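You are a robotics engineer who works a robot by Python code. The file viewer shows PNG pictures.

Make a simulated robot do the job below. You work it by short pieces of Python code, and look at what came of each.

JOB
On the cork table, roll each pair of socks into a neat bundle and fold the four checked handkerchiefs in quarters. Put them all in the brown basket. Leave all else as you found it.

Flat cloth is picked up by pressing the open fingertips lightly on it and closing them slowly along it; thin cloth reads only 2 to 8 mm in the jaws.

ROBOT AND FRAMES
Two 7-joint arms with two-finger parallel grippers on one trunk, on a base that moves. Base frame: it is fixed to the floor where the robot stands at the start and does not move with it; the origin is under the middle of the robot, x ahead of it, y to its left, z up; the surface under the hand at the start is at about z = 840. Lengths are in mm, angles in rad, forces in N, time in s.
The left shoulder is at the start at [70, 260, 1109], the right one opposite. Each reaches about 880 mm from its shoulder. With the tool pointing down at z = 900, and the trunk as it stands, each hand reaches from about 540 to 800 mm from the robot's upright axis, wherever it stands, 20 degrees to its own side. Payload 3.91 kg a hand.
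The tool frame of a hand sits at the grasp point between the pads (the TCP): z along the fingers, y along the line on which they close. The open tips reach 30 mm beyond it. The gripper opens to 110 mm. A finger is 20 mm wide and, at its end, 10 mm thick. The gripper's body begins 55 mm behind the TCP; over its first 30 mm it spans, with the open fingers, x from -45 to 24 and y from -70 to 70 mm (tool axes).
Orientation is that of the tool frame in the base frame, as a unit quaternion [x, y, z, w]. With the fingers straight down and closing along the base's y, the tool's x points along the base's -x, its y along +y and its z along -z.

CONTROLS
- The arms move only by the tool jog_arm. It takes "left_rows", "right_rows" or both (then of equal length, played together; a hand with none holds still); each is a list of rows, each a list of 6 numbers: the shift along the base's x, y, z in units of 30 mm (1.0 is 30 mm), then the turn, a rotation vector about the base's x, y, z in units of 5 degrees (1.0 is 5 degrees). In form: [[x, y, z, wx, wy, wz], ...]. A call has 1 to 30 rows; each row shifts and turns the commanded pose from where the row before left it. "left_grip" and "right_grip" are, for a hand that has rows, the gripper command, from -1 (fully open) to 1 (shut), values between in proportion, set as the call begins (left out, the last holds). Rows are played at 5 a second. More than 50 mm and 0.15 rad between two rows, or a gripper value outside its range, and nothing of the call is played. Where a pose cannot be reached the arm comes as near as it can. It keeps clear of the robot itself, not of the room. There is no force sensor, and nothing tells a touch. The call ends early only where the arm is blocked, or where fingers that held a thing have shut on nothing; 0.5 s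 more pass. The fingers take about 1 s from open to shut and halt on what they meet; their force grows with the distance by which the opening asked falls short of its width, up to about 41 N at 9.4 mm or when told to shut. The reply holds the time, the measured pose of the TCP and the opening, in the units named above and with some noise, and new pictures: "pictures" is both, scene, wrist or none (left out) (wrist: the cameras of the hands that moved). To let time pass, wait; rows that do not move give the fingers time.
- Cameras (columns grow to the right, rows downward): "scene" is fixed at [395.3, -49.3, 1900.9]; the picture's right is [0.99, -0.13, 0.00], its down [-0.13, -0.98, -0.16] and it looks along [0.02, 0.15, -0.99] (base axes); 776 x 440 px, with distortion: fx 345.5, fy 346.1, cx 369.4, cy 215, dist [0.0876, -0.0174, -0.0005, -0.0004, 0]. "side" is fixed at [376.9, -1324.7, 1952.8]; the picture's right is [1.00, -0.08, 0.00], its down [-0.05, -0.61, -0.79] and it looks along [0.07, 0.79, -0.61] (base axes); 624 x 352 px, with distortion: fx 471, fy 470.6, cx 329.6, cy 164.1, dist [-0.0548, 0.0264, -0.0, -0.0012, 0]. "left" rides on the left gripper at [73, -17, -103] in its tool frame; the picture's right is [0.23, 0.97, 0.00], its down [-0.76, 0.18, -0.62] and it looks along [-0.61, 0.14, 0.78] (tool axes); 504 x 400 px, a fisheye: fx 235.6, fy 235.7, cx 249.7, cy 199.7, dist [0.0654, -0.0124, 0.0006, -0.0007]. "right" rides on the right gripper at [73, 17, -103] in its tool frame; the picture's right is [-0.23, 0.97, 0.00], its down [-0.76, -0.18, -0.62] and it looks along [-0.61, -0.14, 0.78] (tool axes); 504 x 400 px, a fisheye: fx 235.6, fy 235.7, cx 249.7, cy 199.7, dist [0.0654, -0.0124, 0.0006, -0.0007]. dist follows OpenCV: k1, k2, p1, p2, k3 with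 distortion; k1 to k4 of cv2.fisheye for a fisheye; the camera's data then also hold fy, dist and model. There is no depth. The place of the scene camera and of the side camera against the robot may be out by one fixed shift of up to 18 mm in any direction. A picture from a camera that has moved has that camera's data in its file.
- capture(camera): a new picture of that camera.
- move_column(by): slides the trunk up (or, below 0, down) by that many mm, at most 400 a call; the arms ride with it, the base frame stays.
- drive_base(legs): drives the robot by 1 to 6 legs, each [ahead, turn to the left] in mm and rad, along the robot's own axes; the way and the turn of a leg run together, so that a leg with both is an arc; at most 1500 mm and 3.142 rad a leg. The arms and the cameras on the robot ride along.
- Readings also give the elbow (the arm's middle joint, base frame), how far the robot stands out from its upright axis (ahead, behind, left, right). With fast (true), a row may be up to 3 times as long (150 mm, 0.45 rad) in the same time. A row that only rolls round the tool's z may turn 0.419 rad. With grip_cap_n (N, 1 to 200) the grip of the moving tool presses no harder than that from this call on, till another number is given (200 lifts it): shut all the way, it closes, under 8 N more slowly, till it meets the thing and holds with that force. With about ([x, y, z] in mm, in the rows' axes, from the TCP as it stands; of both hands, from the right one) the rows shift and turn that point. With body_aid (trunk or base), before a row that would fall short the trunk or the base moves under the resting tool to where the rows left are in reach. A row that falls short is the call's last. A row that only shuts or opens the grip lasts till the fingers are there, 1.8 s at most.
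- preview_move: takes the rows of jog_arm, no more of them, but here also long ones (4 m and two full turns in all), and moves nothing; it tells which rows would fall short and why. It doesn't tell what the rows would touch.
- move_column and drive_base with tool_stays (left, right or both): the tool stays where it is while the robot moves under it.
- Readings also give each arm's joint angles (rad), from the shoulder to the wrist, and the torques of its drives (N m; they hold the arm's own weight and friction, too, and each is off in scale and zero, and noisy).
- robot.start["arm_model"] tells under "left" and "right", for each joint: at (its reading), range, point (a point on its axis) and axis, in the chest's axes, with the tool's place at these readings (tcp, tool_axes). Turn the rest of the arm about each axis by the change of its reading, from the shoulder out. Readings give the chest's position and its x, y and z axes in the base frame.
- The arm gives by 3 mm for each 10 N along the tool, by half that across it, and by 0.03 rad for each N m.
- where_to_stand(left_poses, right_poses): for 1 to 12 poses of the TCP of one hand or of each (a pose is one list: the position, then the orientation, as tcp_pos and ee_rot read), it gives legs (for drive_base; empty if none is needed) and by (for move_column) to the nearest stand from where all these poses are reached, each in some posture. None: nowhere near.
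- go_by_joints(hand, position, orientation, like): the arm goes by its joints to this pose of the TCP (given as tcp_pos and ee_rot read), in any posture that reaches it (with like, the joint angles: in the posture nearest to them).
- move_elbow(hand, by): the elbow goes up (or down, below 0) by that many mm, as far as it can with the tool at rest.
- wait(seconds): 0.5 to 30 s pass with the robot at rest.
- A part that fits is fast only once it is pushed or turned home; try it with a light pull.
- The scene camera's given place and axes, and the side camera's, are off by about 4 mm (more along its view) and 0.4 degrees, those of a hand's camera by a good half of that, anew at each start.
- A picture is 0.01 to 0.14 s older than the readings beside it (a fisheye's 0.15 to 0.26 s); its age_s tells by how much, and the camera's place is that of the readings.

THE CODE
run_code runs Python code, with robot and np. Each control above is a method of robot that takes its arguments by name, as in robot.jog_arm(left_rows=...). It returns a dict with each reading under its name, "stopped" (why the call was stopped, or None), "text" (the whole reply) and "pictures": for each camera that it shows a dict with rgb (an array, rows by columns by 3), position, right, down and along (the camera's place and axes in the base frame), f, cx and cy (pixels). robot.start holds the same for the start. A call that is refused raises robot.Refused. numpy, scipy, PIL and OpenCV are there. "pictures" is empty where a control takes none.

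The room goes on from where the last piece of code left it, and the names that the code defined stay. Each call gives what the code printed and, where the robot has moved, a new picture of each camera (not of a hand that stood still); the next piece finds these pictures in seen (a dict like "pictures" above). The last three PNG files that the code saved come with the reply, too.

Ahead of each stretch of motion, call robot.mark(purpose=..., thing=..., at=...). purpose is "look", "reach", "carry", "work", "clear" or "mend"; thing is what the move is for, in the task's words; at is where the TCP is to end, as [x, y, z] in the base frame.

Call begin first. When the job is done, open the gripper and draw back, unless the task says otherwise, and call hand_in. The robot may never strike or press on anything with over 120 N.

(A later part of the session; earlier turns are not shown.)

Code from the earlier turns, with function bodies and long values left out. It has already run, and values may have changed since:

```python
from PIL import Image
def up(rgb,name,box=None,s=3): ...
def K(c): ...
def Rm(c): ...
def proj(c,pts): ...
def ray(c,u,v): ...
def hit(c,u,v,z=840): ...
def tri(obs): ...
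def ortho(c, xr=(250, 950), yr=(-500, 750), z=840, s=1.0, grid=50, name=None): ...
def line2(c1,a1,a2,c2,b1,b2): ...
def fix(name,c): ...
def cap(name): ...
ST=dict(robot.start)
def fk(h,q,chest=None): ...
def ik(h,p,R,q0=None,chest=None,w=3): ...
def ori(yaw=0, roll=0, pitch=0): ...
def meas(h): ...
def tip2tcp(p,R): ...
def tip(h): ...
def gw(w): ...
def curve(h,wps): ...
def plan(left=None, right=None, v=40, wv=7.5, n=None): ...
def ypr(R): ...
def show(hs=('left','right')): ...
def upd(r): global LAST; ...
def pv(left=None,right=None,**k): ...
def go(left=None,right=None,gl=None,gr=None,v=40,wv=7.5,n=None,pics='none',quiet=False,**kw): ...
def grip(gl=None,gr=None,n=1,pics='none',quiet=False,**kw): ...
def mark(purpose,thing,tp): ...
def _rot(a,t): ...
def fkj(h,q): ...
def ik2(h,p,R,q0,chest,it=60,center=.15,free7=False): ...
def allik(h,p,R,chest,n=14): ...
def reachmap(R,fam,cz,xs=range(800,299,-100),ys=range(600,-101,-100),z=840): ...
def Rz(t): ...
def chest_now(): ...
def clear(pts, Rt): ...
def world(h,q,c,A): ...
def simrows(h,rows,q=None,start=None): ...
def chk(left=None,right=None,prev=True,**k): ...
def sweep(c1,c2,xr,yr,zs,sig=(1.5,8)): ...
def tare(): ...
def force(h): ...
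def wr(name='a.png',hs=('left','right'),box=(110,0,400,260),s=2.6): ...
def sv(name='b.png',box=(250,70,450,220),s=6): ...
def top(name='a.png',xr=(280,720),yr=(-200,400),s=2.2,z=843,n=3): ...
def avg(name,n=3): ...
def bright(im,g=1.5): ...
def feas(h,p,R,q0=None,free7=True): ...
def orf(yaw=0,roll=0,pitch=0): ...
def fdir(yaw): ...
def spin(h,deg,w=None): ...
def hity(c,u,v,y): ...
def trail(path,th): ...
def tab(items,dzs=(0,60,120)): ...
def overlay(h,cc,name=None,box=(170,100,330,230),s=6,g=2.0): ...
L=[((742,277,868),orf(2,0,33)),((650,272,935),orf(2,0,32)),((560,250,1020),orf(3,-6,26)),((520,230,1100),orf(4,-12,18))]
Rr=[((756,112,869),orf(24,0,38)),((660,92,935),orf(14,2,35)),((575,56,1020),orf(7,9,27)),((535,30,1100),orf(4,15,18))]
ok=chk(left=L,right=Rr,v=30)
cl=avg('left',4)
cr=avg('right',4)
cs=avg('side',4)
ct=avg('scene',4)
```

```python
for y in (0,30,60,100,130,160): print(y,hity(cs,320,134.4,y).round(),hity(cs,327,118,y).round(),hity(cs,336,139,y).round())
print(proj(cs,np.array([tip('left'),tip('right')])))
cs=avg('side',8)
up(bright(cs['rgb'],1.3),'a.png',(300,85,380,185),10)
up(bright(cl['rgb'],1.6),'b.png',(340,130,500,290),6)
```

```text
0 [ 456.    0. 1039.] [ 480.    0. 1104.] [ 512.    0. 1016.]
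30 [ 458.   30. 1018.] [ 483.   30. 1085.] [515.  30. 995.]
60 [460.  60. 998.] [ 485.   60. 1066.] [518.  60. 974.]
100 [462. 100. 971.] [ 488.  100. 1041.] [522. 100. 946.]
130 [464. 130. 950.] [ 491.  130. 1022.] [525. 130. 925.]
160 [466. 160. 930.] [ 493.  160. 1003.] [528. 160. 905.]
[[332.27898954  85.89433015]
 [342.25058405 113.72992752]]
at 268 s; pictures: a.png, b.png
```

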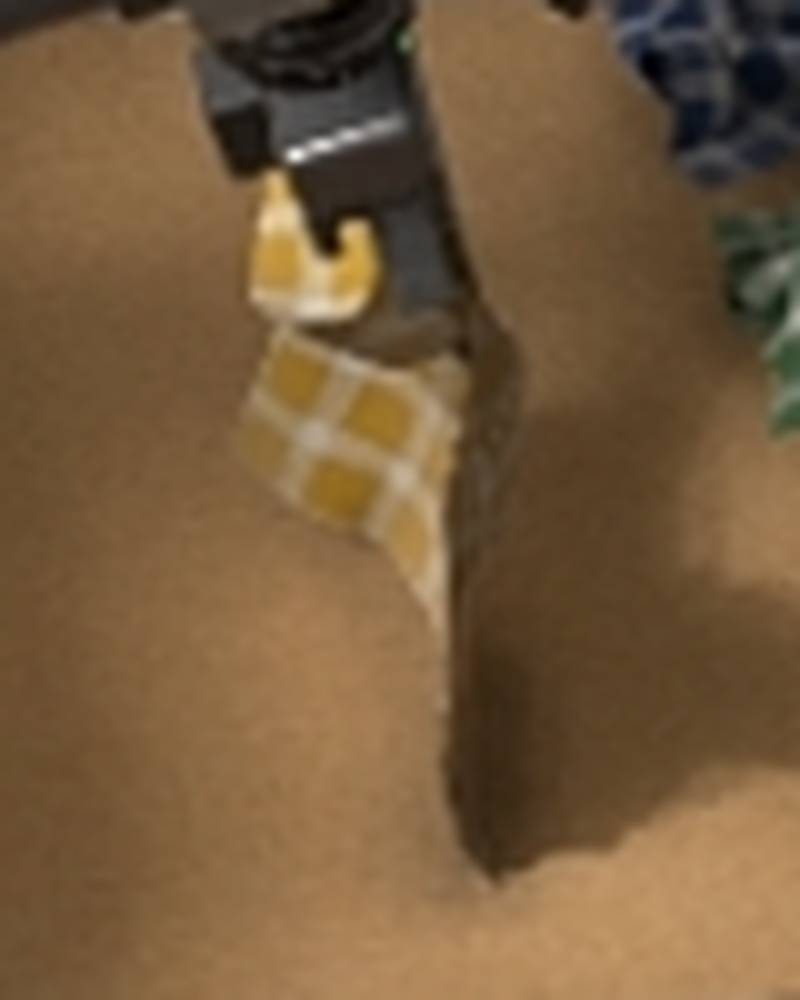

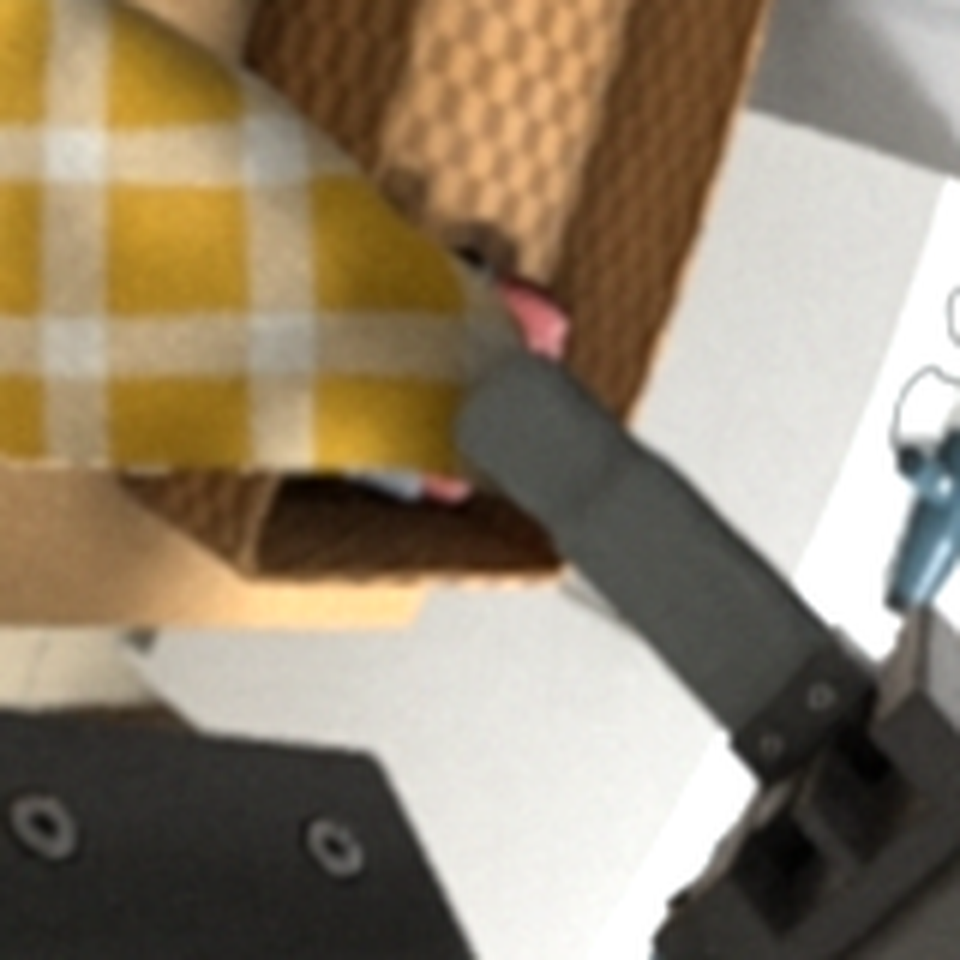

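```python
L=[((492,250,1135),orf(4,-14,10))]
Rr=[((512,11,1135),orf(4,16,10))]
ok=chk(left=L,right=Rr,v=20)
if ok:
    mark('work','yellow handkerchief',(492,250,1135))
    go(left=L,right=Rr,v=20)
    sv('a.png',box=(290,60,400,200),s=7); wr('b.png',box=(40,40,464,260),s=1.9)
```

```text
sim left 4 rows err 0 margin 0.20 shelf 48 wall 89 q [ 2.1   0.79 -1.92  2.3  -1.09  0.15 -0.05] elb [ 337.  529. 1455.]
 sim right 4 rows err 0 margin 0.32 shelf 49 wall 617 q [ 1.99  0.27 -1.74  2.16 -1.1   0.04  0.42] elb [ 513. -297. 1467.]
left tip [ 490.7  250.4 1134.7] cmd [ 492.  250. 1135.] ypr [-175.8   14.    -9.9] w 2.0 q [ 2.1   0.79 -1.92  2.3  -1.09  0.14 -0.04] elb [336.0, 529.0, 1455.0] tq [17.54, -3.39, 7.24, -1.79, 0.53, -0.31, -0.01]
right tip [ 511.6   11.  1134.2] cmd [ 512.   11. 1135.] ypr [-176.   -16.3  -10.1] w 2.0 q [ 1.96  0.28 -1.7   2.17 -1.14  0.02  0.42] elb [516.0, -300.0, 1457.0] tq [15.62, 1.54, 2.97, -3.54, -0.04, -0.01, -0.06]
at 270 s; pictures: scene, right, left, side, a.png, b.png
```

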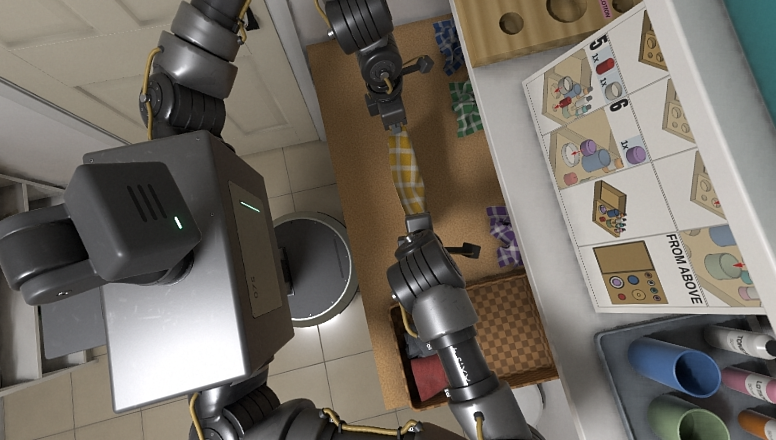

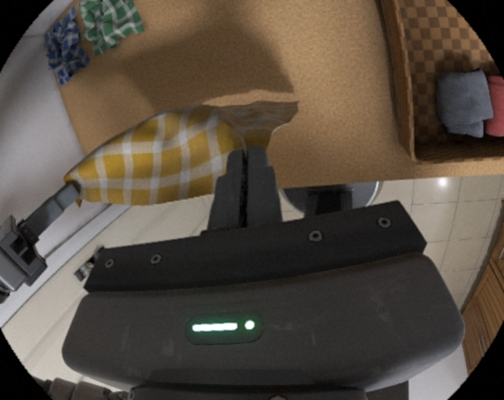

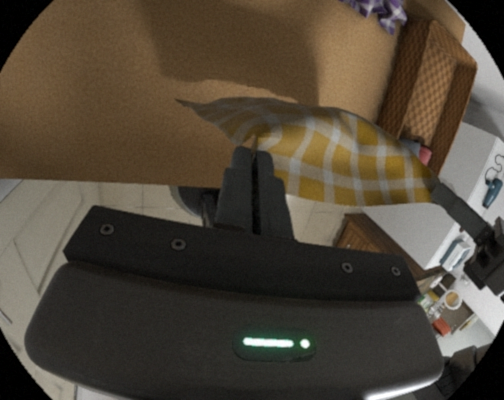

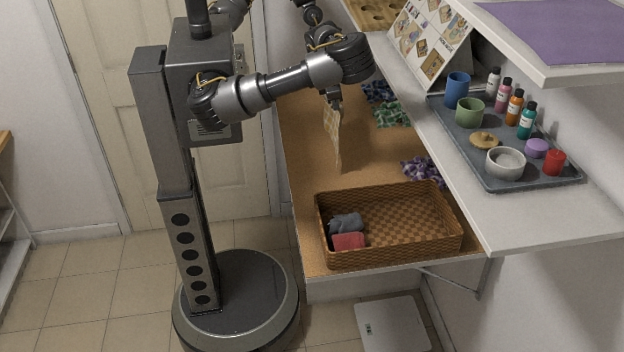

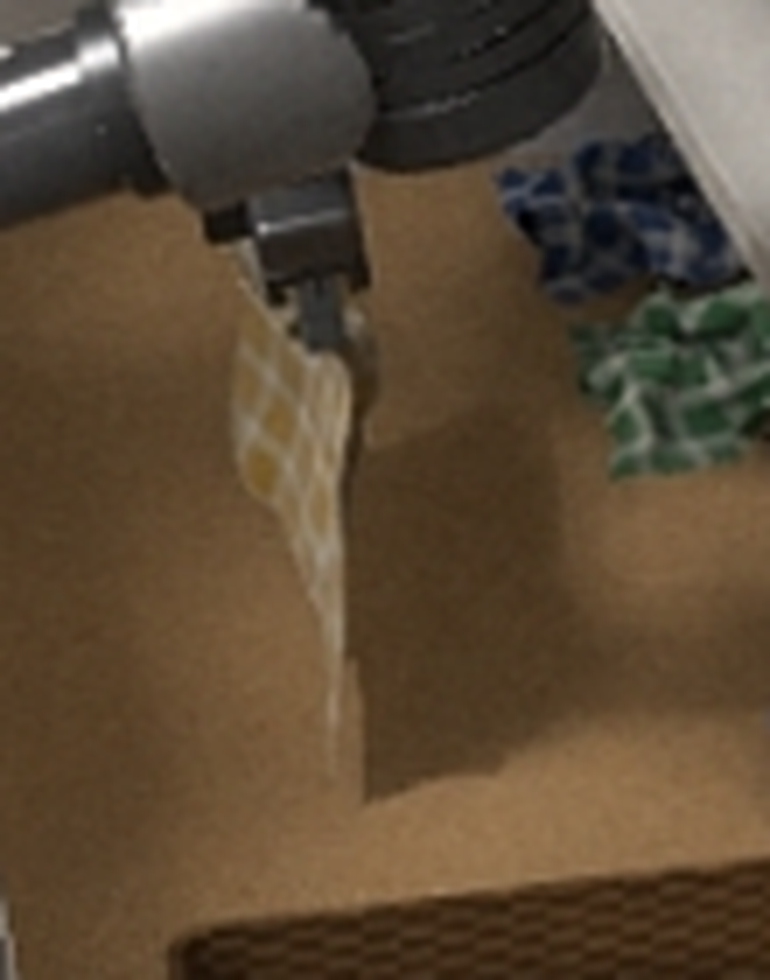

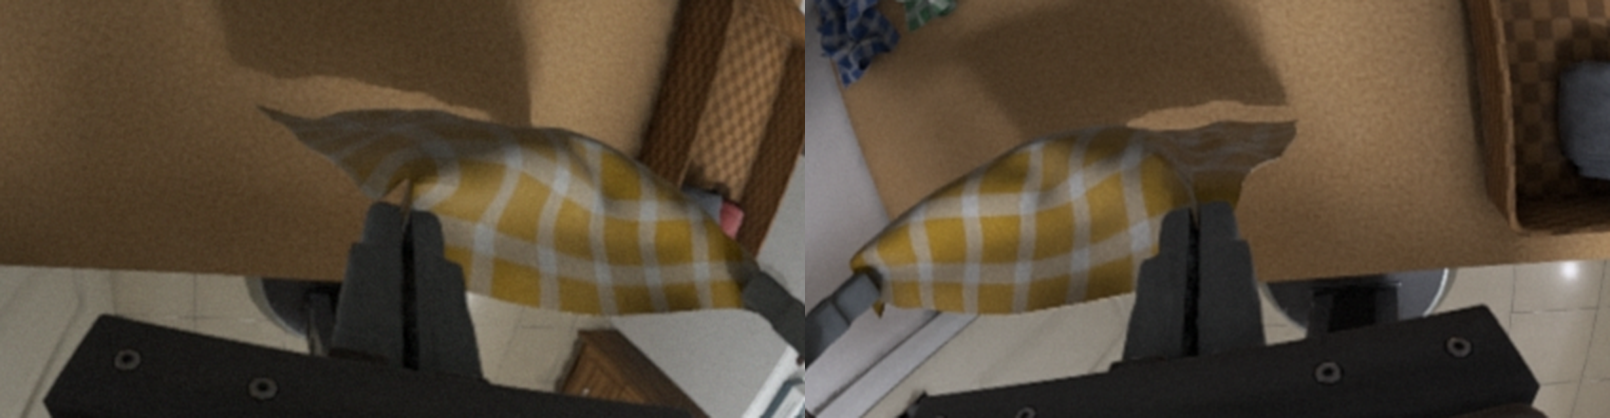

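```python
cl=avg('left',3);cr=avg('right',3);cs=avg('side',3)
print(tri([(cs,337.4,170.7),(cr,298.4,104.2)]),tri([(cs,326.4,131.4),(cl,175.8,95.8)]))
a=np.array(Image.fromarray(bright(cl['rgb'],1.3)).crop((160,70,280,170)).resize((720,600),Image.LANCZOS))
b=np.array(Image.fromarray(bright(cr['rgb'],1.3)).crop((200,70,320,170)).resize((720,600),Image.LANCZOS))
Image.fromarray(np.hstack([a,b])).save('a.png')
```

```text
(array([513.8,  12.2, 866.4]), [5.4, 5.4]) (array([494.9, 299.5, 849.7]), [6.3, 6.3])
at 271 s; pictures: a.png
```

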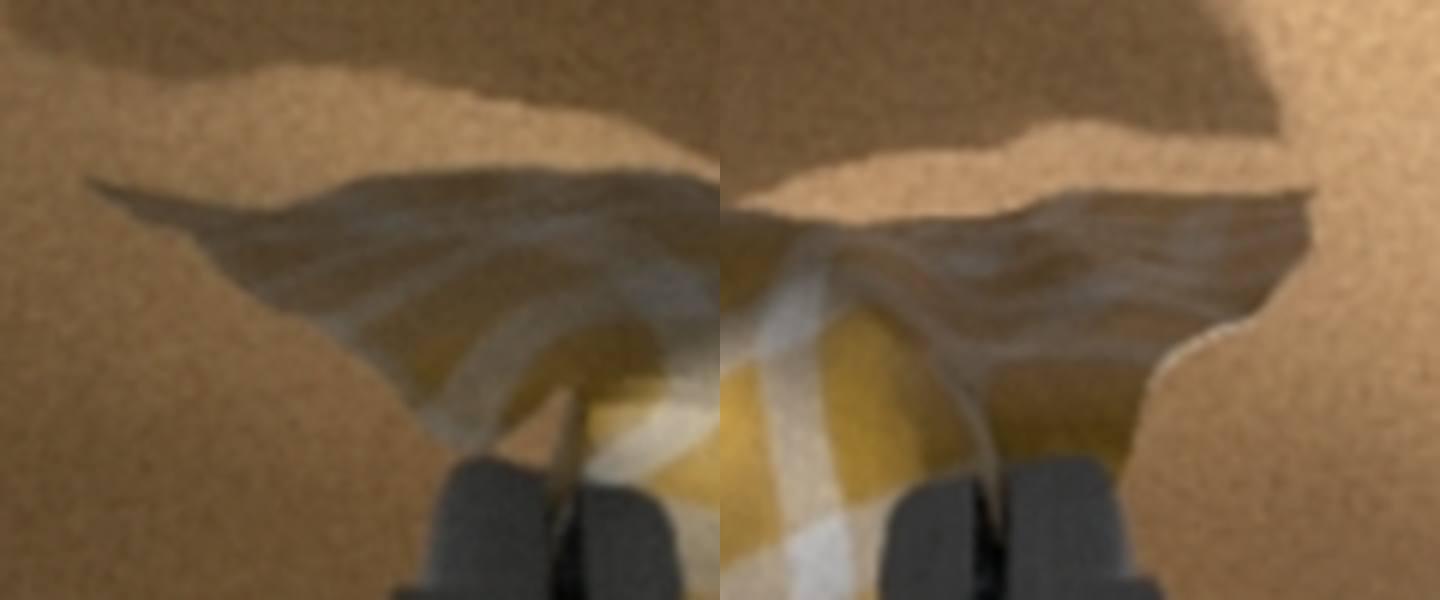

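```python
up(bright(cl['rgb'],1.3),'a.png',(230,90,460,220),7)
up(bright(cr['rgb'],1.3),'b.png',(50,90,280,220),7)
for a,b in zip([(294.2,197.9),(328.4,203.2),(357.4,204.7),(386.3,204.7),(412.1,203.2)],[(104.2,202.1),(126.8,203.7),(153.2,204.2),(184.7,200.5),(216.3,196.3)]):
    print(tri([(cl,*a),(cr,*b)]))
print(cl['position'],cr['position'])
```

```text
(array([ 467.6,  201.9, 1125.8]), [1.8, 1.8])
(array([ 466. ,  163.1, 1123.8]), [1.5, 1.5])
(array([ 467.3,  123.7, 1122.4]), [0.4, 0.4])
(array([ 474. ,   81.3, 1124.3]), [0.5, 0.5])
(array([ 484. ,   43.8, 1131.4]), [0.4, 0.4])
[ 535.6  305.6 1269.3] [ 564.   -41.9 1268.4]
at 271 s; pictures: a.png, b.png
```

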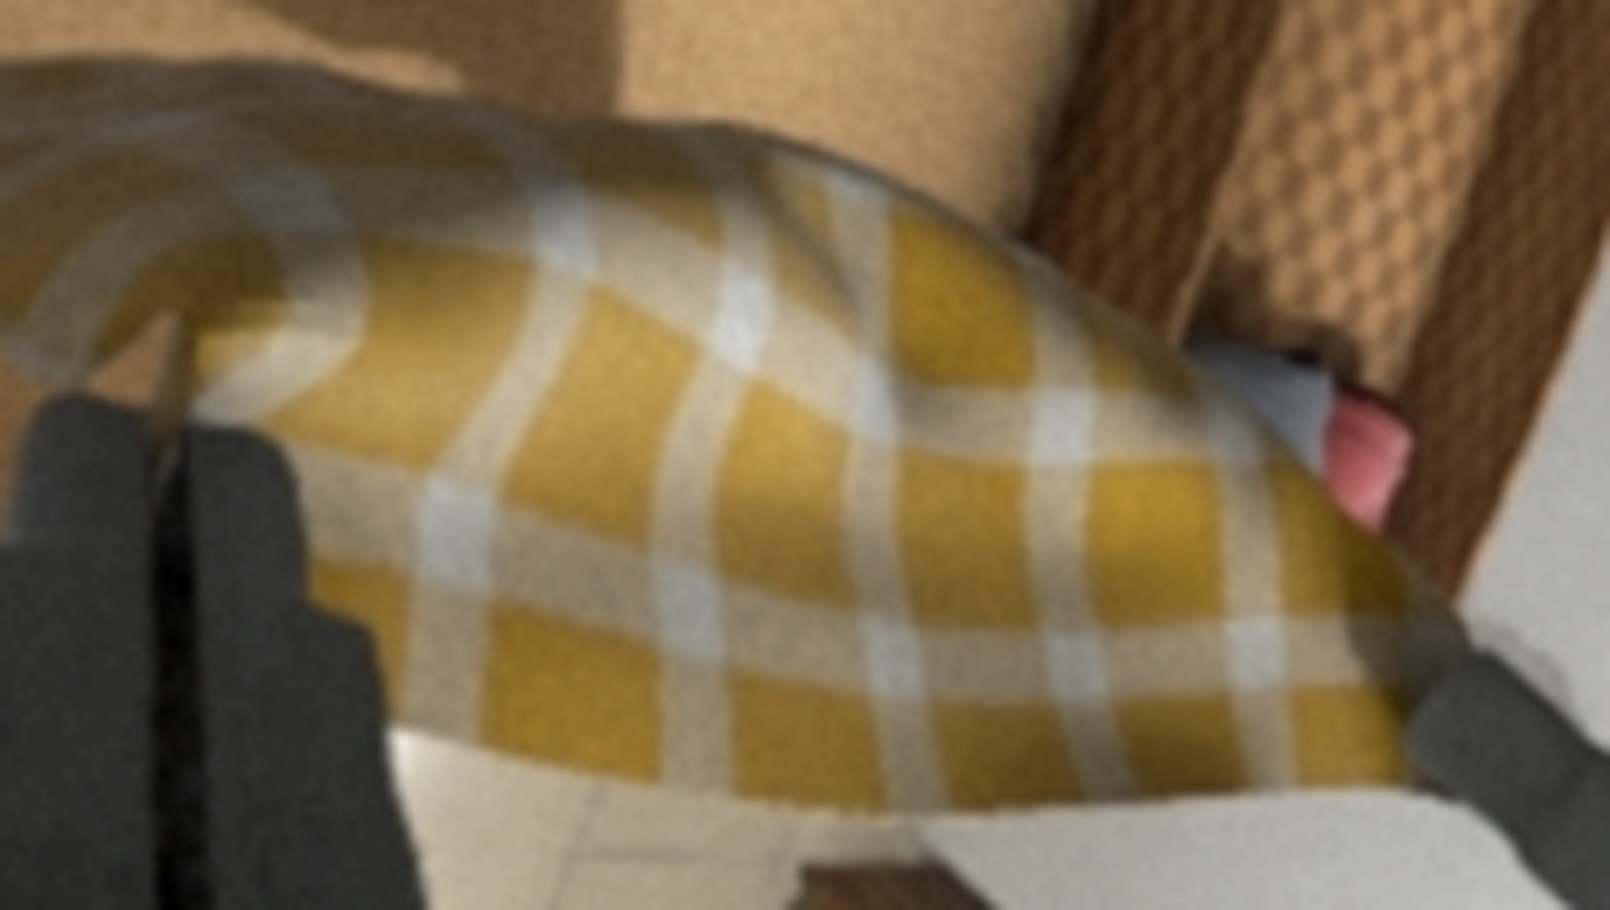

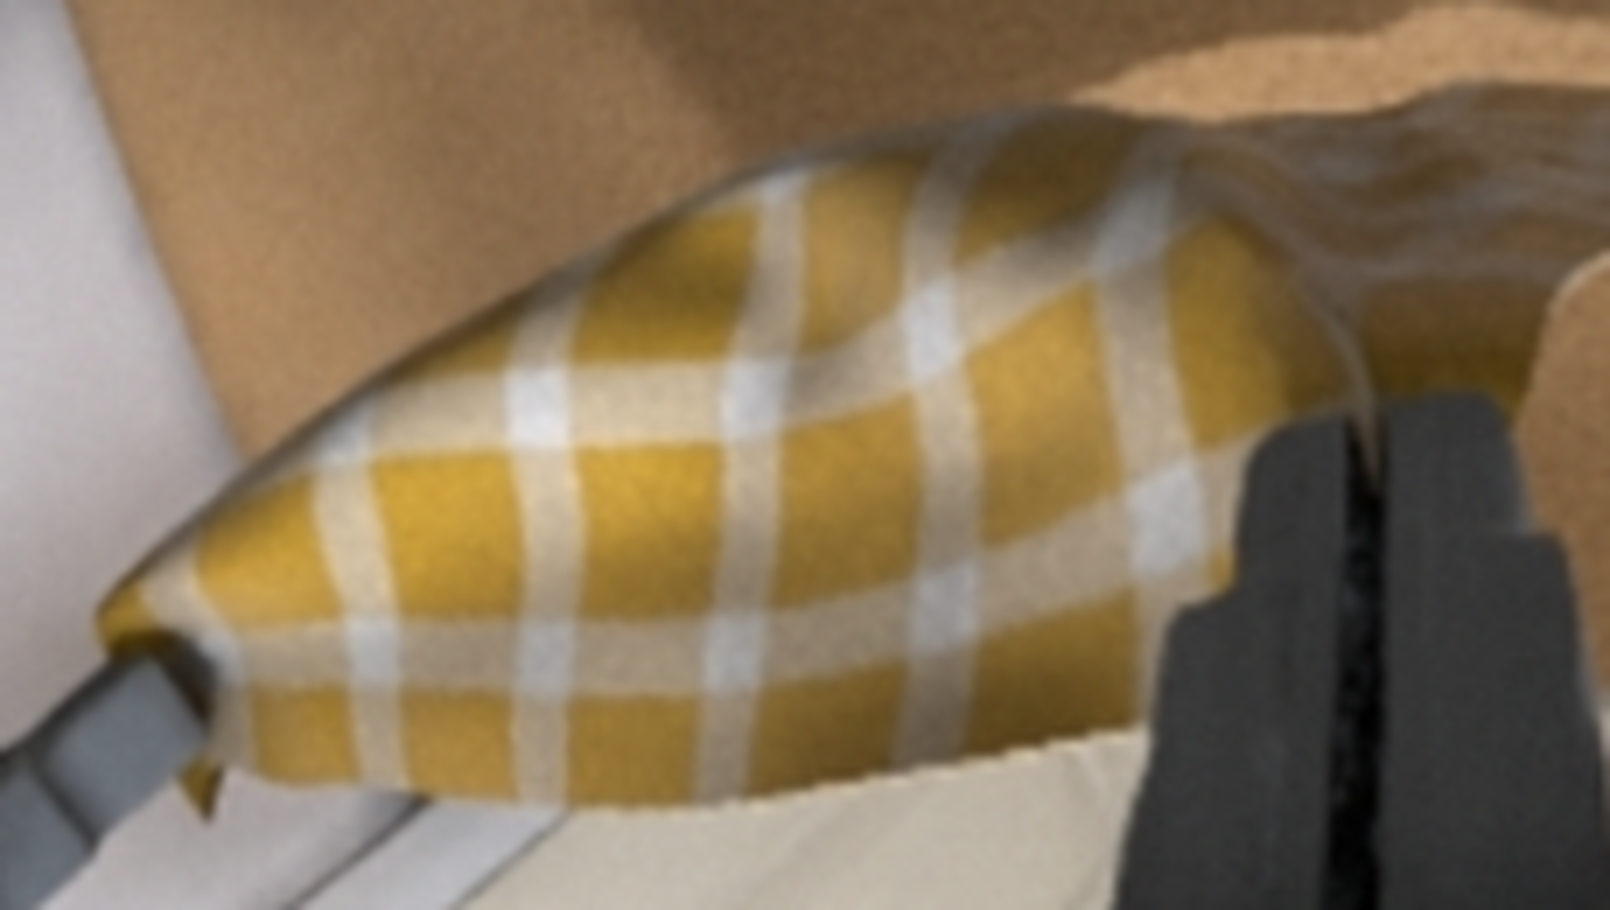

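```python
YAW=4.8
def two(pts,c=130,half=119.5,yaw=YAW,x0=500):
    # pts: (x of middle, z, pitch, roll magnitude); middle runs along the table's direction
    f=np.array([np.cos(np.radians(yaw)),np.sin(np.radians(yaw))]);s=np.array([-f[1],f[0]])
    L=[];R=[]
    for x,z,pi,ro in pts:
        m=np.array([x0,c])+f*(x-x0)
        L.append(((*(m+s*half),z),orf(yaw,-ro,pi)));R.append(((*(m-s*half),z),orf(yaw,ro+2,pi)))
    return L,R
L,Rr=two([(465,1128,-2,14),(463,1110,-2,14),(497,1088,4,14),(540,1053,12,12),(635,965,24,10)])
print(chk(left=L,right=Rr,v=20))
```

```text
sim left 16 rows err 0 margin 0.21 shelf 42 wall 89 q [ 1.66  0.63 -2.04  1.88 -0.82 -0.38 -0.41] elb [ 409.  490. 1333.]
 sim right 16 rows err 0 margin 0.34 shelf 41 wall 625 q [ 1.66  0.16 -2.03  1.72 -0.91 -0.4   0.01] elb [ 544. -254. 1338.]
True
at 271 s; pictures: scene, side
```

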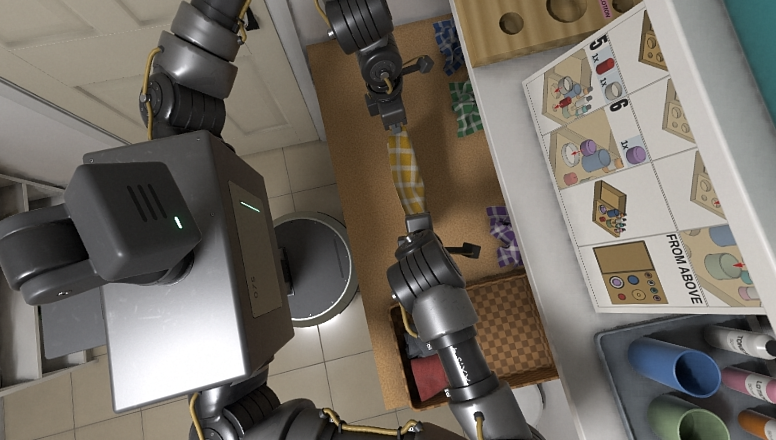

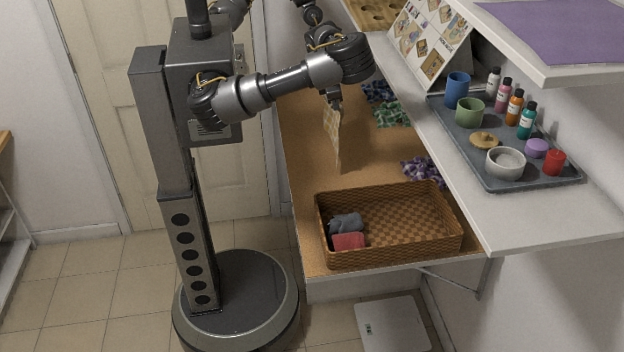

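```python
L,Rr=two([(465,1128,-2,14),(463,1110,-2,14),(497,1088,4,14),(540,1053,12,12)])
mark('work','yellow handkerchief',L[-1][0])
go(left=L,right=Rr,v=18)
sv('a.png',box=(290,80,400,200),s=7); top('b.png',xr=(380,760),yr=(-120,400),s=2.2)
```

```text
left tip [ 529.   252.7 1052.1] cmd [ 529.9  252.4 1053. ] ypr [-175.2   11.8  -11.9] w 2.0 q [ 1.89  0.72 -1.99  2.17 -1.03 -0.08 -0.16] elb [376.0, 513.0, 1403.0] tq [19.76, -1.23, 7.66, -0.09, 0.5, -0.45, 0.09]
right tip [ 548.9   13.4 1052.6] cmd [ 549.9   14.3 1053. ] ypr [-175.3  -14.   -11.8] w 2.0 q [ 1.8   0.24 -1.83  2.02 -1.11 -0.14  0.25] elb [535.0, -283.0, 1397.0] tq [16.96, 1.32, 3.45, -1.41, -0.02, -0.15, 0.06]
at 274 s; pictures: scene, right, left, side, a.png, b.png
```

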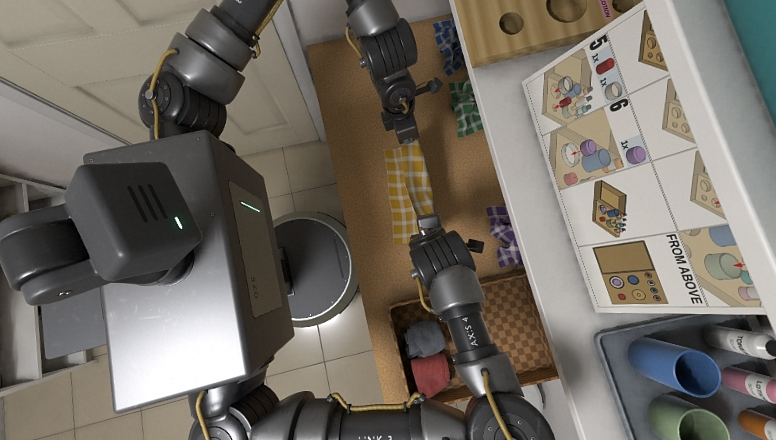

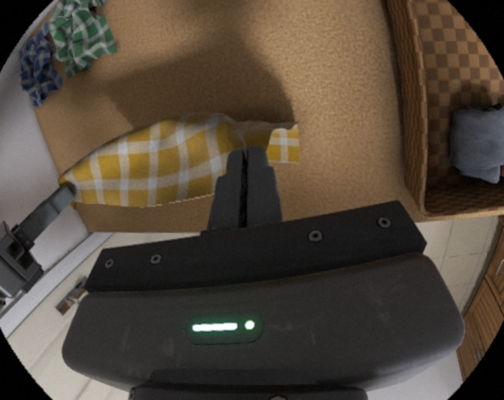

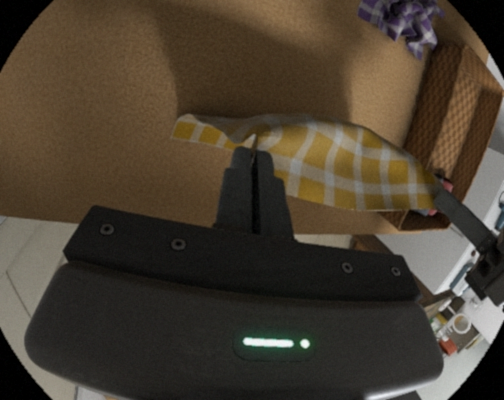

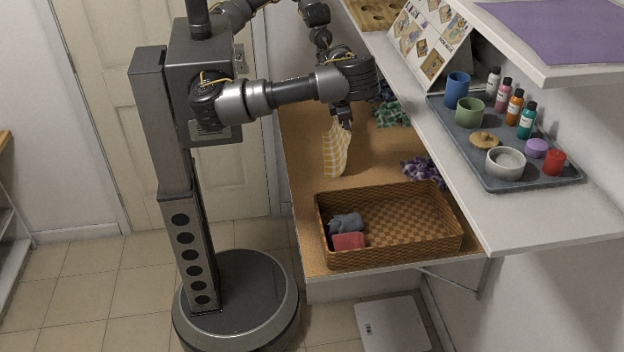

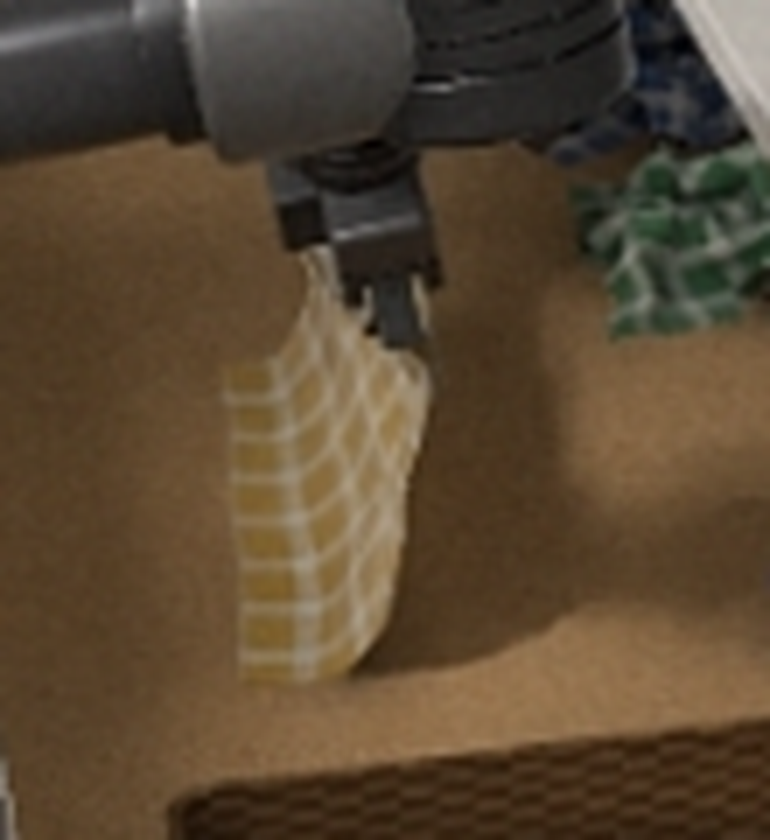

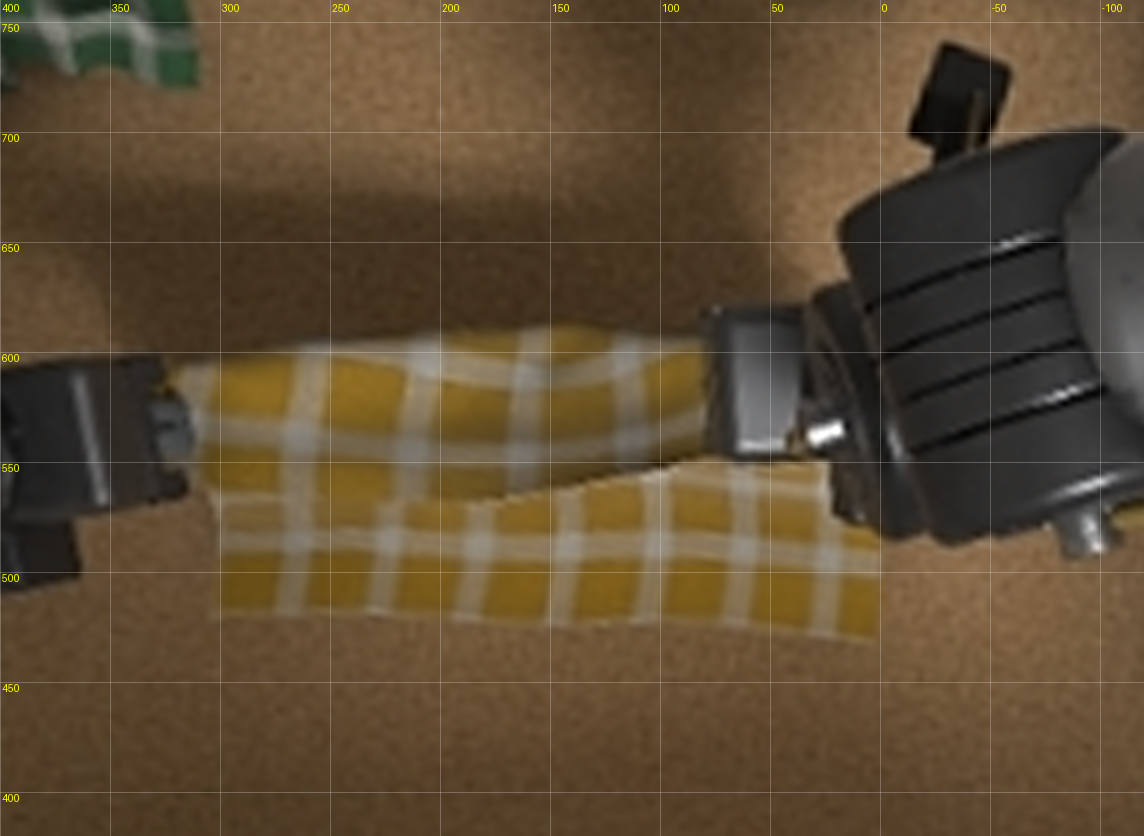

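```python
def two2(pts,half=119.5):
    # pts: (x,y of the hands' middle, z, yaw, pitch, roll magnitude)
    L=[];R=[]
    for x,y,z,yaw,pi,ro in pts:
        s=np.array([-np.sin(np.radians(yaw)),np.cos(np.radians(yaw))]);m=np.array([x,y])
        L.append(((*(m+s*half),z),orf(yaw,-ro,pi)));R.append(((*(m-s*half),z),orf(yaw,ro,pi)))
    return L,R
L,Rr=two2([(590,146,1005,0,19,10),(632,150,962,-1.7,25,9),(615,151,935,-1.7,27,8),(560,153,900,-1.7,29,7),(510,154.5,868,-1.7,30,6)])
ok=chk(left=L,right=Rr,v=22)
```

```text
sim left 15 rows err 0 margin 0.37 shelf 40 wall 83 q [ 1.33  0.8  -2.08  2.11 -0.54 -0.85 -0.77] elb [ 353.  536. 1237.]
 sim right 15 rows err 0 margin 0.16 shelf 44 wall 584 q [ 1.44 -0.22 -2.19  1.85 -1.31 -0.75  0.76] elb [ 510. -119. 1254.]
at 274 s; pictures: scene, side
```

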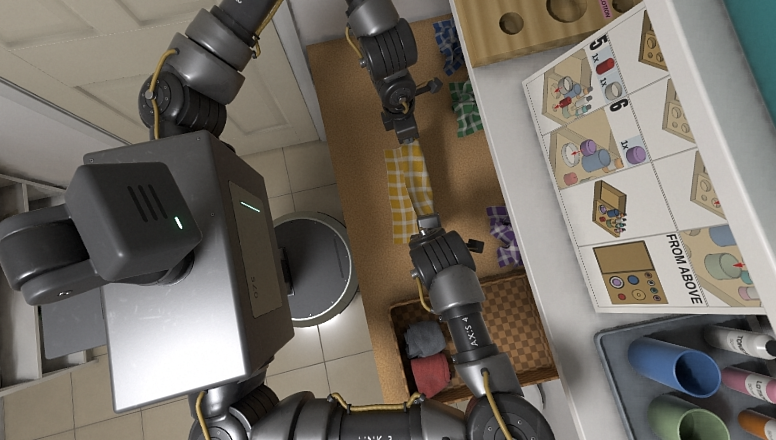

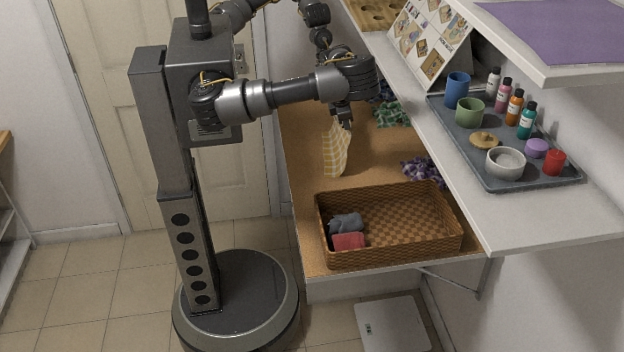

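```python
def two2(pts,half=119.5,dr=5):
    L=[];R=[]
    for x,y,z,yaw,pi,ro in pts:
        s=np.array([-np.sin(np.radians(yaw)),np.cos(np.radians(yaw))]);m=np.array([x,y])
        L.append(((*(m+s*half),z),orf(yaw,-ro,pi)));R.append(((*(m-s*half),z),orf(yaw,ro+dr,pi)))
    return L,R
L,Rr=two2([(590,146,1005,0,19,10),(632,150,962,-1.7,25,9),(615,151,935,-1.7,26,8),(560,153,900,-1.7,26,7),(510,154.5,868,-1.7,26,7)])
if chk(left=L,right=Rr,v=22):
    mark('work','yellow handkerchief',L[-1][0])
    go(left=L,right=Rr,v=22)
    sv('a.png',box=(290,80,400,200),s=7); top('b.png',xr=(380,760),yr=(-120,400),s=2.2); wr('c.png',box=(40,0,464,260),s=1.9)
```

```text
sim left 15 rows err 0 margin 0.37 shelf 40 wall 88 q [ 1.37  0.78 -2.08  2.08 -0.62 -0.75 -0.7 ] elb [ 360.  532. 1247.]
 sim right 15 rows err 0 margin 0.29 shelf 45 wall 595 q [ 1.41 -0.07 -2.12  1.9  -1.17 -0.81  0.59] elb [ 525. -170. 1244.]
left tip [512.4 274.1 867.7] cmd [513.5 273.9 868. ] ypr [178.5   7.2 -25.8] w 2.0 q [ 1.4   0.77 -2.14  2.09 -0.58 -0.74 -0.69] elb [366.0, 529.0, 1256.0] tq [18.83, 1.64, 6.39, 2.93, 0.64, -0.36, -0.04]
right tip [506.1  34.2 867.7] cmd [506.5  35.1 868. ] ypr [178.2 -12.2 -26.1] w 2.0 q [ 1.41 -0.07 -2.12  1.9  -1.18 -0.82  0.59] elb [525.0, -172.0, 1243.0] tq [14.74, 0.11, 2.53, 1.2, -0.34, -0.19, -0.05]
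at 278 s; pictures: scene, right, left, side, a.png, b.png, c.png
```

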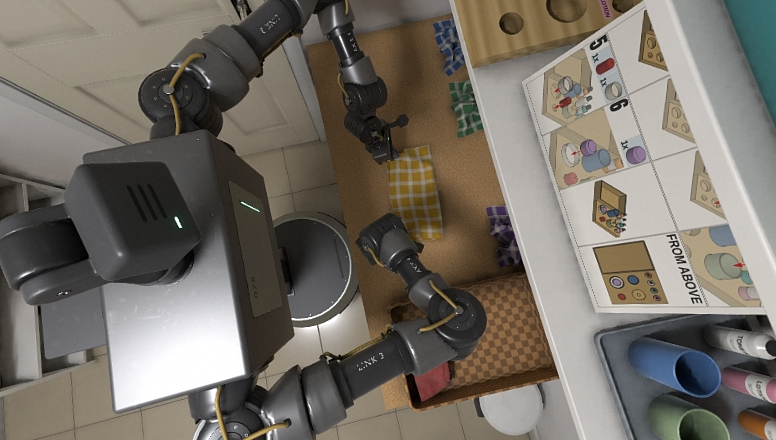

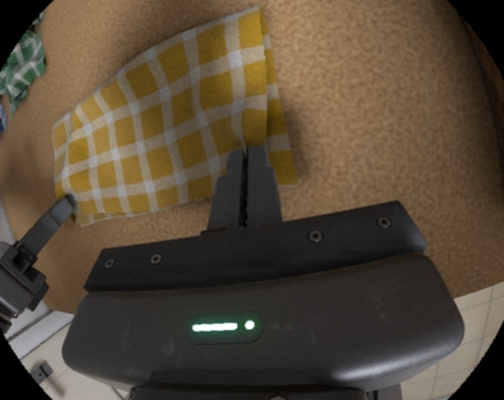

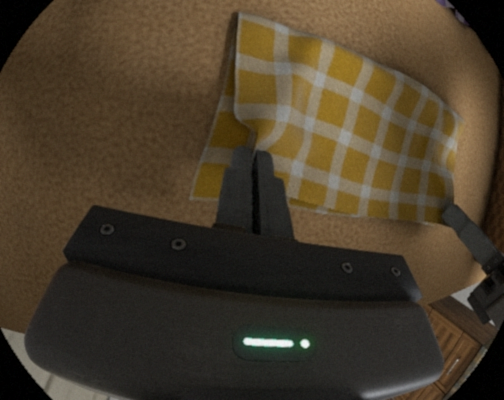

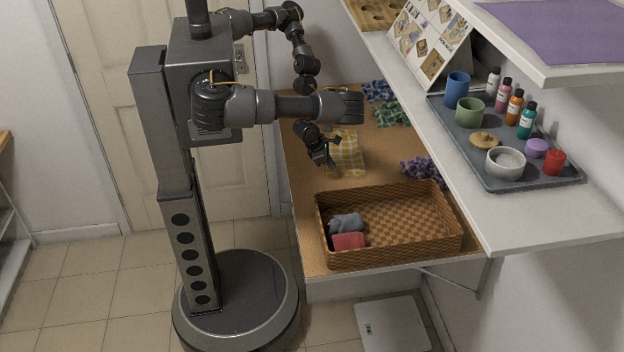

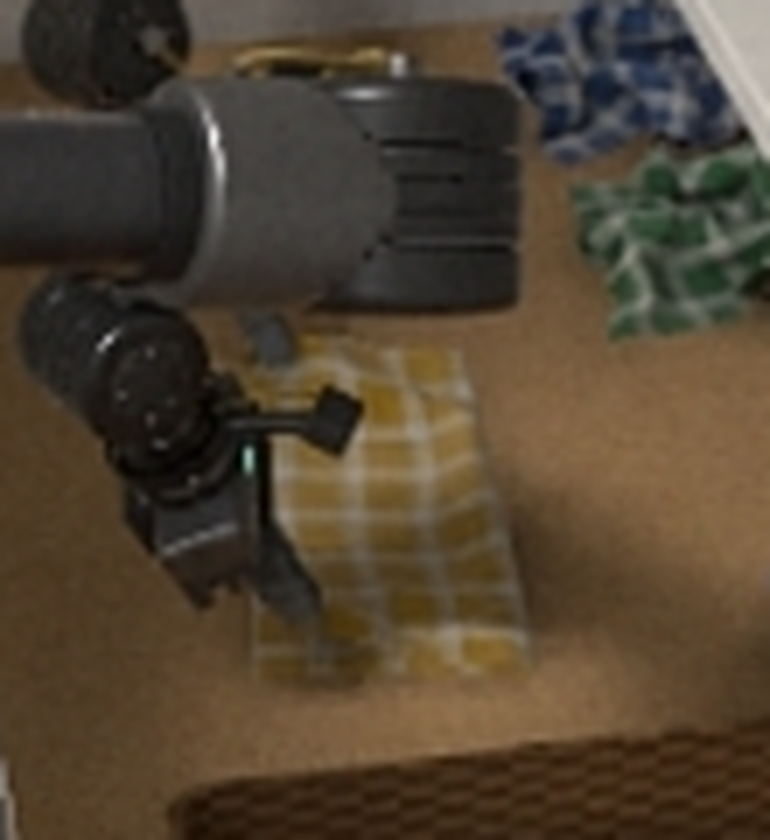

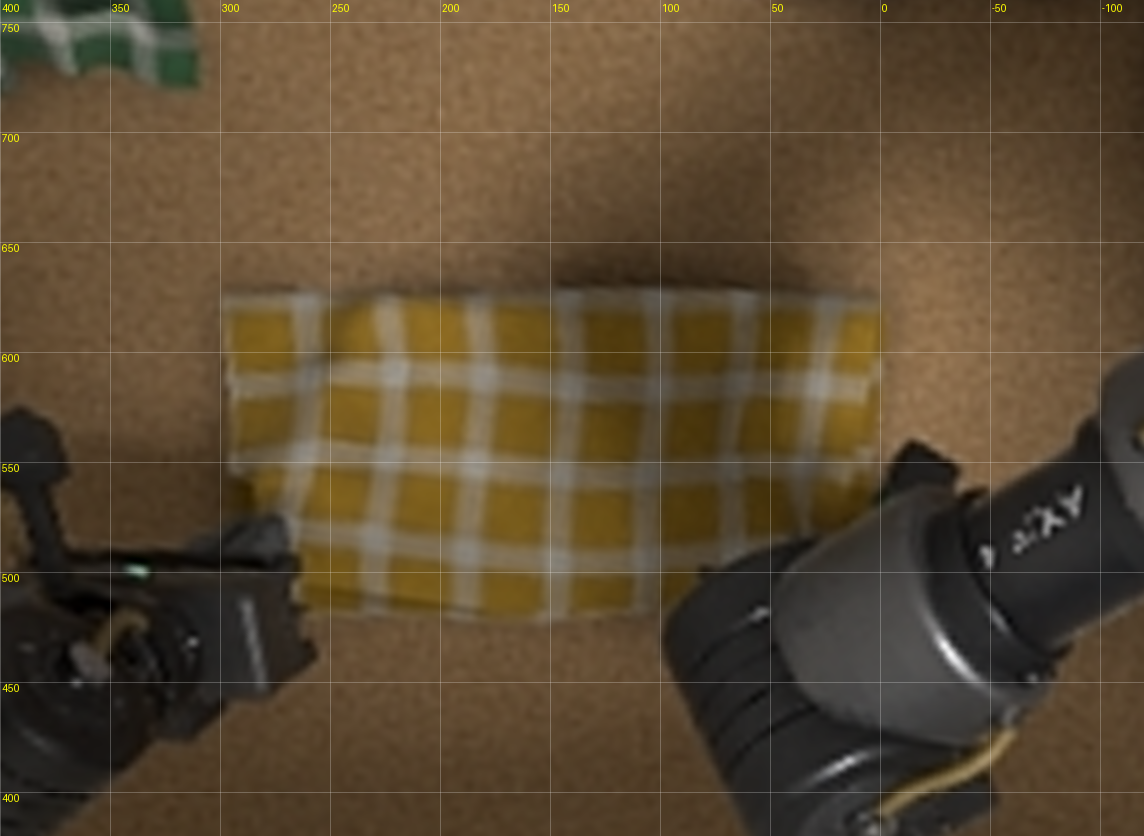

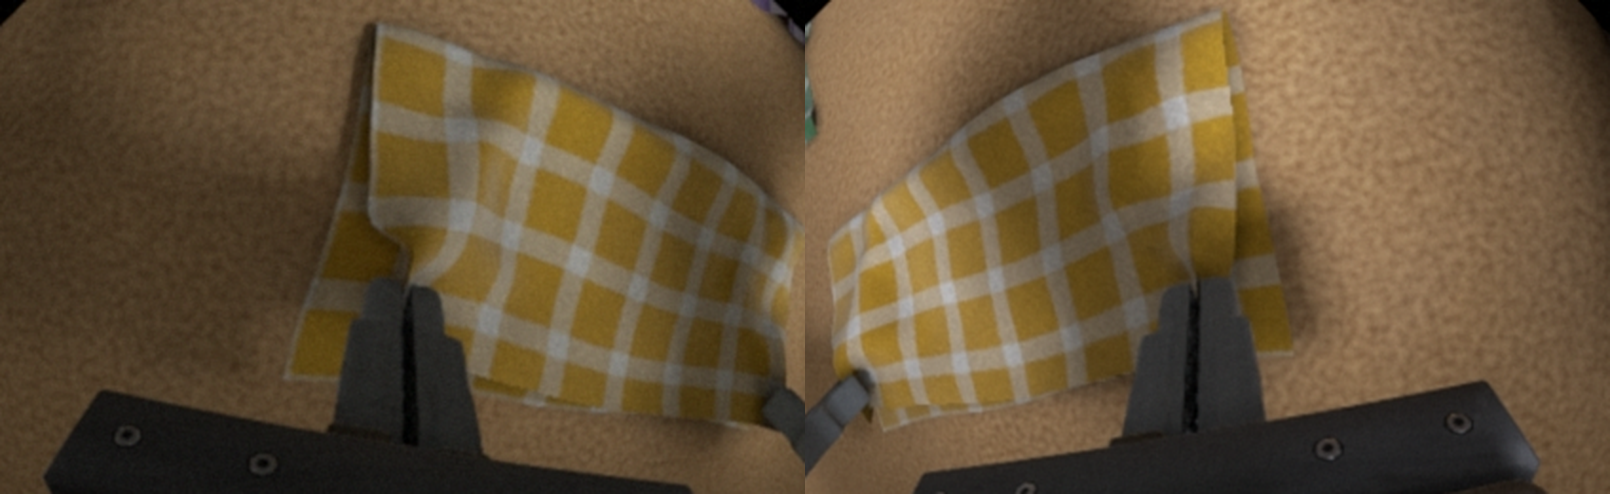

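```python
c0=np.array(ST['chest position']);print(c0)
it=[('right',(555,y,845),orf(yw,ro,pi)) for y in(165,125) for yw,ro,pi in[(0,0,35),(0,5,35),(0,10,35),(10,0,35),(20,0,35),(20,0,40),(30,0,40),(0,15,35)]]
it+=[('left',(555,y,845),orf(yw,ro,pi)) for y in(15,-25) for yw,ro,pi in[(0,0,0),(0,0,15),(0,0,30),(0,-5,0)]]
it+=[('left',(555,y,z),orf(0,ro,pi)) for y,z,ro in[(150,975,-30),(280,860,-45),(280,860,-40)] for pi in(0,15,30)]
it+=[('right',p,orf(yw,0,pi)) for p in[(700,-335,850),(700,-200,990),(620,-150,1075),(740,-335,850)] for yw,pi in[(5,35),(5,40),(25,40)]]
tab(it,dzs=(-120,-60,0,60))
```

```text
[  67.9  -10.2 1319.8]
r (555, 165, 845) [-0.  0. 35.]      -       |      -       | 0.17/206/449 | 0.18/218/449
r (555, 165, 845) [-0.  5. 35.]      -       | 0.00/120/457 | 0.21/204/457 | 0.22/212/457
r (555, 165, 845) [-0. 10. 35.] 0.02/104/464 | 0.07/114/464 | 0.26/204/464 | 0.27/202/464
r (555, 165, 845) [10.  0. 35.]      -       | 0.03/116/459 | 0.23/199/459 | 0.24/208/459
r (555, 165, 845) [20.  0. 35.] 0.08/ 95/471 | 0.14/109/471 | 0.28/191/471 | 0.30/194/471
r (555, 165, 845) [20.  0. 40.] 0.06/100/473 | 0.16/125/473 | 0.32/205/473 | 0.31/191/473
r (555, 165, 845) [30.  0. 40.] 0.19/ 94/487 | 0.31/152/487 | 0.38/185/487 | 0.38/186/487
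r (555, 165, 845) [-0. 15. 35.] 0.07/ 97/473 | 0.15/116/473 | 0.31/207/473 | 0.31/193/473
r (555, 125, 845) [-0.  0. 35.]      -       | 0.00/107/490 | 0.08/128/489 | 0.28/208/489
r (555, 125, 845) [-0.  5. 35.] 0.02/ 98/497 | 0.06/ 99/497 | 0.15/131/497 | 0.32/201/497
r (555, 125, 845) [-0. 10. 35.] 0.08/ 90/504 | 0.13/ 93/504 | 0.25/168/504 | 0.37/189/504
r (555, 125, 845) [10.  0. 35.] 0.05/ 93/499 | 0.09/ 95/499 | 0.18/135/499 | 0.34/196/499
r (555, 125, 845) [20.  0. 35.] 0.15/ 81/511 | 0.20/ 88/511 | 0.35/159/511 | 0.40/180/511
r (555, 125, 845) [20.  0. 40.] 0.12/ 86/513 | 0.20/ 98/513 | 0.41/195/513 | 0.41/176/513
r (555, 125, 845) [30.  0. 40.] 0.26/ 79/527 | 0.36/120/527 | 0.48/173/527 | 0.48/176/527
r (555, 125, 845) [-0. 15. 35.] 0.14/ 83/513 | 0.20/ 93/513 | 0.39/190/513 | 0.41/180/513
l (555, 15, 845) [-0.  0. -0.] 0.27/ 74/358 | 0.26/ 72/358 | 0.25/ 80/358 | 0.24/ 84/358
l (555, 15, 845) [-0.  0. 15.] 0.27/ 74/358 | 0.28/ 72/358 | 0.30/ 81/358 | 0.33/106/358
l (555, 15, 845) [-0.  0. 30.] 0.20/ 80/358 | 0.23/ 78/358 | 0.27/ 94/358 | 0.44/169/352
l (555, 15, 845) [-0. -5. -0.] 0.34/ 70/358 | 0.34/ 69/358 | 0.33/ 77/358 | 0.31/ 83/358
l (555, -25, 845) [-0.  0. -0.] 0.17/ 83/358 | 0.16/ 82/358 | 0.15/ 91/358 | 0.12/ 86/358
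l (555, -25, 845) [-0.  0. 15.] 0.18/ 82/358 | 0.18/ 81/358 | 0.20/ 92/358 | 0.23/120/358
l (555, -25, 845) [-0.  0. 30.] 0.11/ 89/358 | 0.14/ 89/358 | 0.21/108/358 | 0.36/184/358
l (555, -25, 845) [-0. -5. -0.] 0.25/ 76/358 | 0.24/ 76/358 | 0.23/ 86/358 | 0.21/ 86/358
l (555, 150, 975) [ -0. -30.  -0.] 0.61/ 44/140 | 0.62/ 37/142 | 0.64/ 31/146 | 0.67/ 27/154
l (555, 150, 975) [  0. -30.  15.] 0.39/ 94/115 | 0.43/ 86/115 | 0.50/ 82/117 | 0.60/ 80/122
l (555, 150, 975) [  0. -30.  30.] 0.20/127/112 | 0.26/127/107 | 0.35/127/103 | 0.46/127/104
l (555, 280, 860) [ -0. -45.  -0.] 0.70/132/ 56 | 0.74/129/ 69 | 0.77/127/ 89 | 0.76/123/117
l (555, 280, 860) [  0. -45.  15.] 0.68/179/ 22 | 0.79/178/ 34 | 0.89/176/ 50 | 0.88/175/ 73
l (555, 280, 860) [  0. -45.  30.] 0.50/239/  5 | 0.62/239/ 17 | 0.77/240/ 33 | 0.92/240/ 56
l (555, 280, 860) [ -0. -40.  -0.] 0.66/119/ 60 | 0.70/116/ 72 | 0.75/114/ 90 | 0.76/112/115
l (555, 280, 860) [ -0. -40.  15.] 0.64/166/ 26 | 0.75/165/ 37 | 0.88/164/ 52 | 0.88/164/ 73
l (555, 280, 860) [  0. -40.  30.] 0.47/226/  8 | 0.58/228/ 19 | 0.73/229/ 34 | 0.90/230/ 55
r (700, -335, 850) [ 5.  0. 35.] 0.63/139/880 | 0.73/143/880 | 0.85/149/880 | 0.90/154/880
r (700, -335, 850) [ 5.  0. 40.] 0.59/163/880 | 0.69/170/880 | 0.82/177/880 | 0.90/182/880
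r (700, -335, 850) [25.  0. 40.] 0.67/171/880 | 0.77/173/880 | 0.90/176/880 | 0.90/177/880
r (700, -200, 990) [ 5.  0. 35.] 0.39/ 55/831 | 0.42/ 47/831 | 0.46/ 40/831 | 0.55/ 36/831
r (700, -200, 990) [ 5.  0. 40.] 0.39/ 70/831 | 0.42/ 60/831 | 0.49/ 53/831 | 0.63/ 53/831
r (700, -200, 990) [25.  0. 40.] 0.47/ 68/857 | 0.51/ 62/857 | 0.57/ 61/857 | 0.67/ 64/857
r (620, -150, 1075) [ 5.  0. 35.] 0.24/ 27/775 | 0.22/ 27/775 | 0.24/ 27/775 | 0.31/ 27/775
r (620, -150, 1075) [ 5.  0. 40.] 0.17/ 40/775 | 0.16/ 40/775 | 0.20/ 40/775 | 0.27/ 40/775
r (620, -150, 1075) [25.  0. 40.] 0.18/ 38/800 | 0.17/ 38/800 | 0.20/ 38/800 | 0.27/ 38/800
r (740, -335, 850) [ 5.  0. 35.] 0.66/120/880 | 0.81/123/880 | 0.89/127/880 | 0.90/131/880
r (740, -335, 850) [ 5.  0. 40.] 0.74/143/880 | 0.84/148/880 | 0.90/153/880 | 0.90/157/880
r (740, -335, 850) [25.  0. 40.] 0.82/149/880 | 0.90/151/880 | 0.90/152/880 | 0.90/153/880
at 278 s; pictures: none, as the robot has not moved
```

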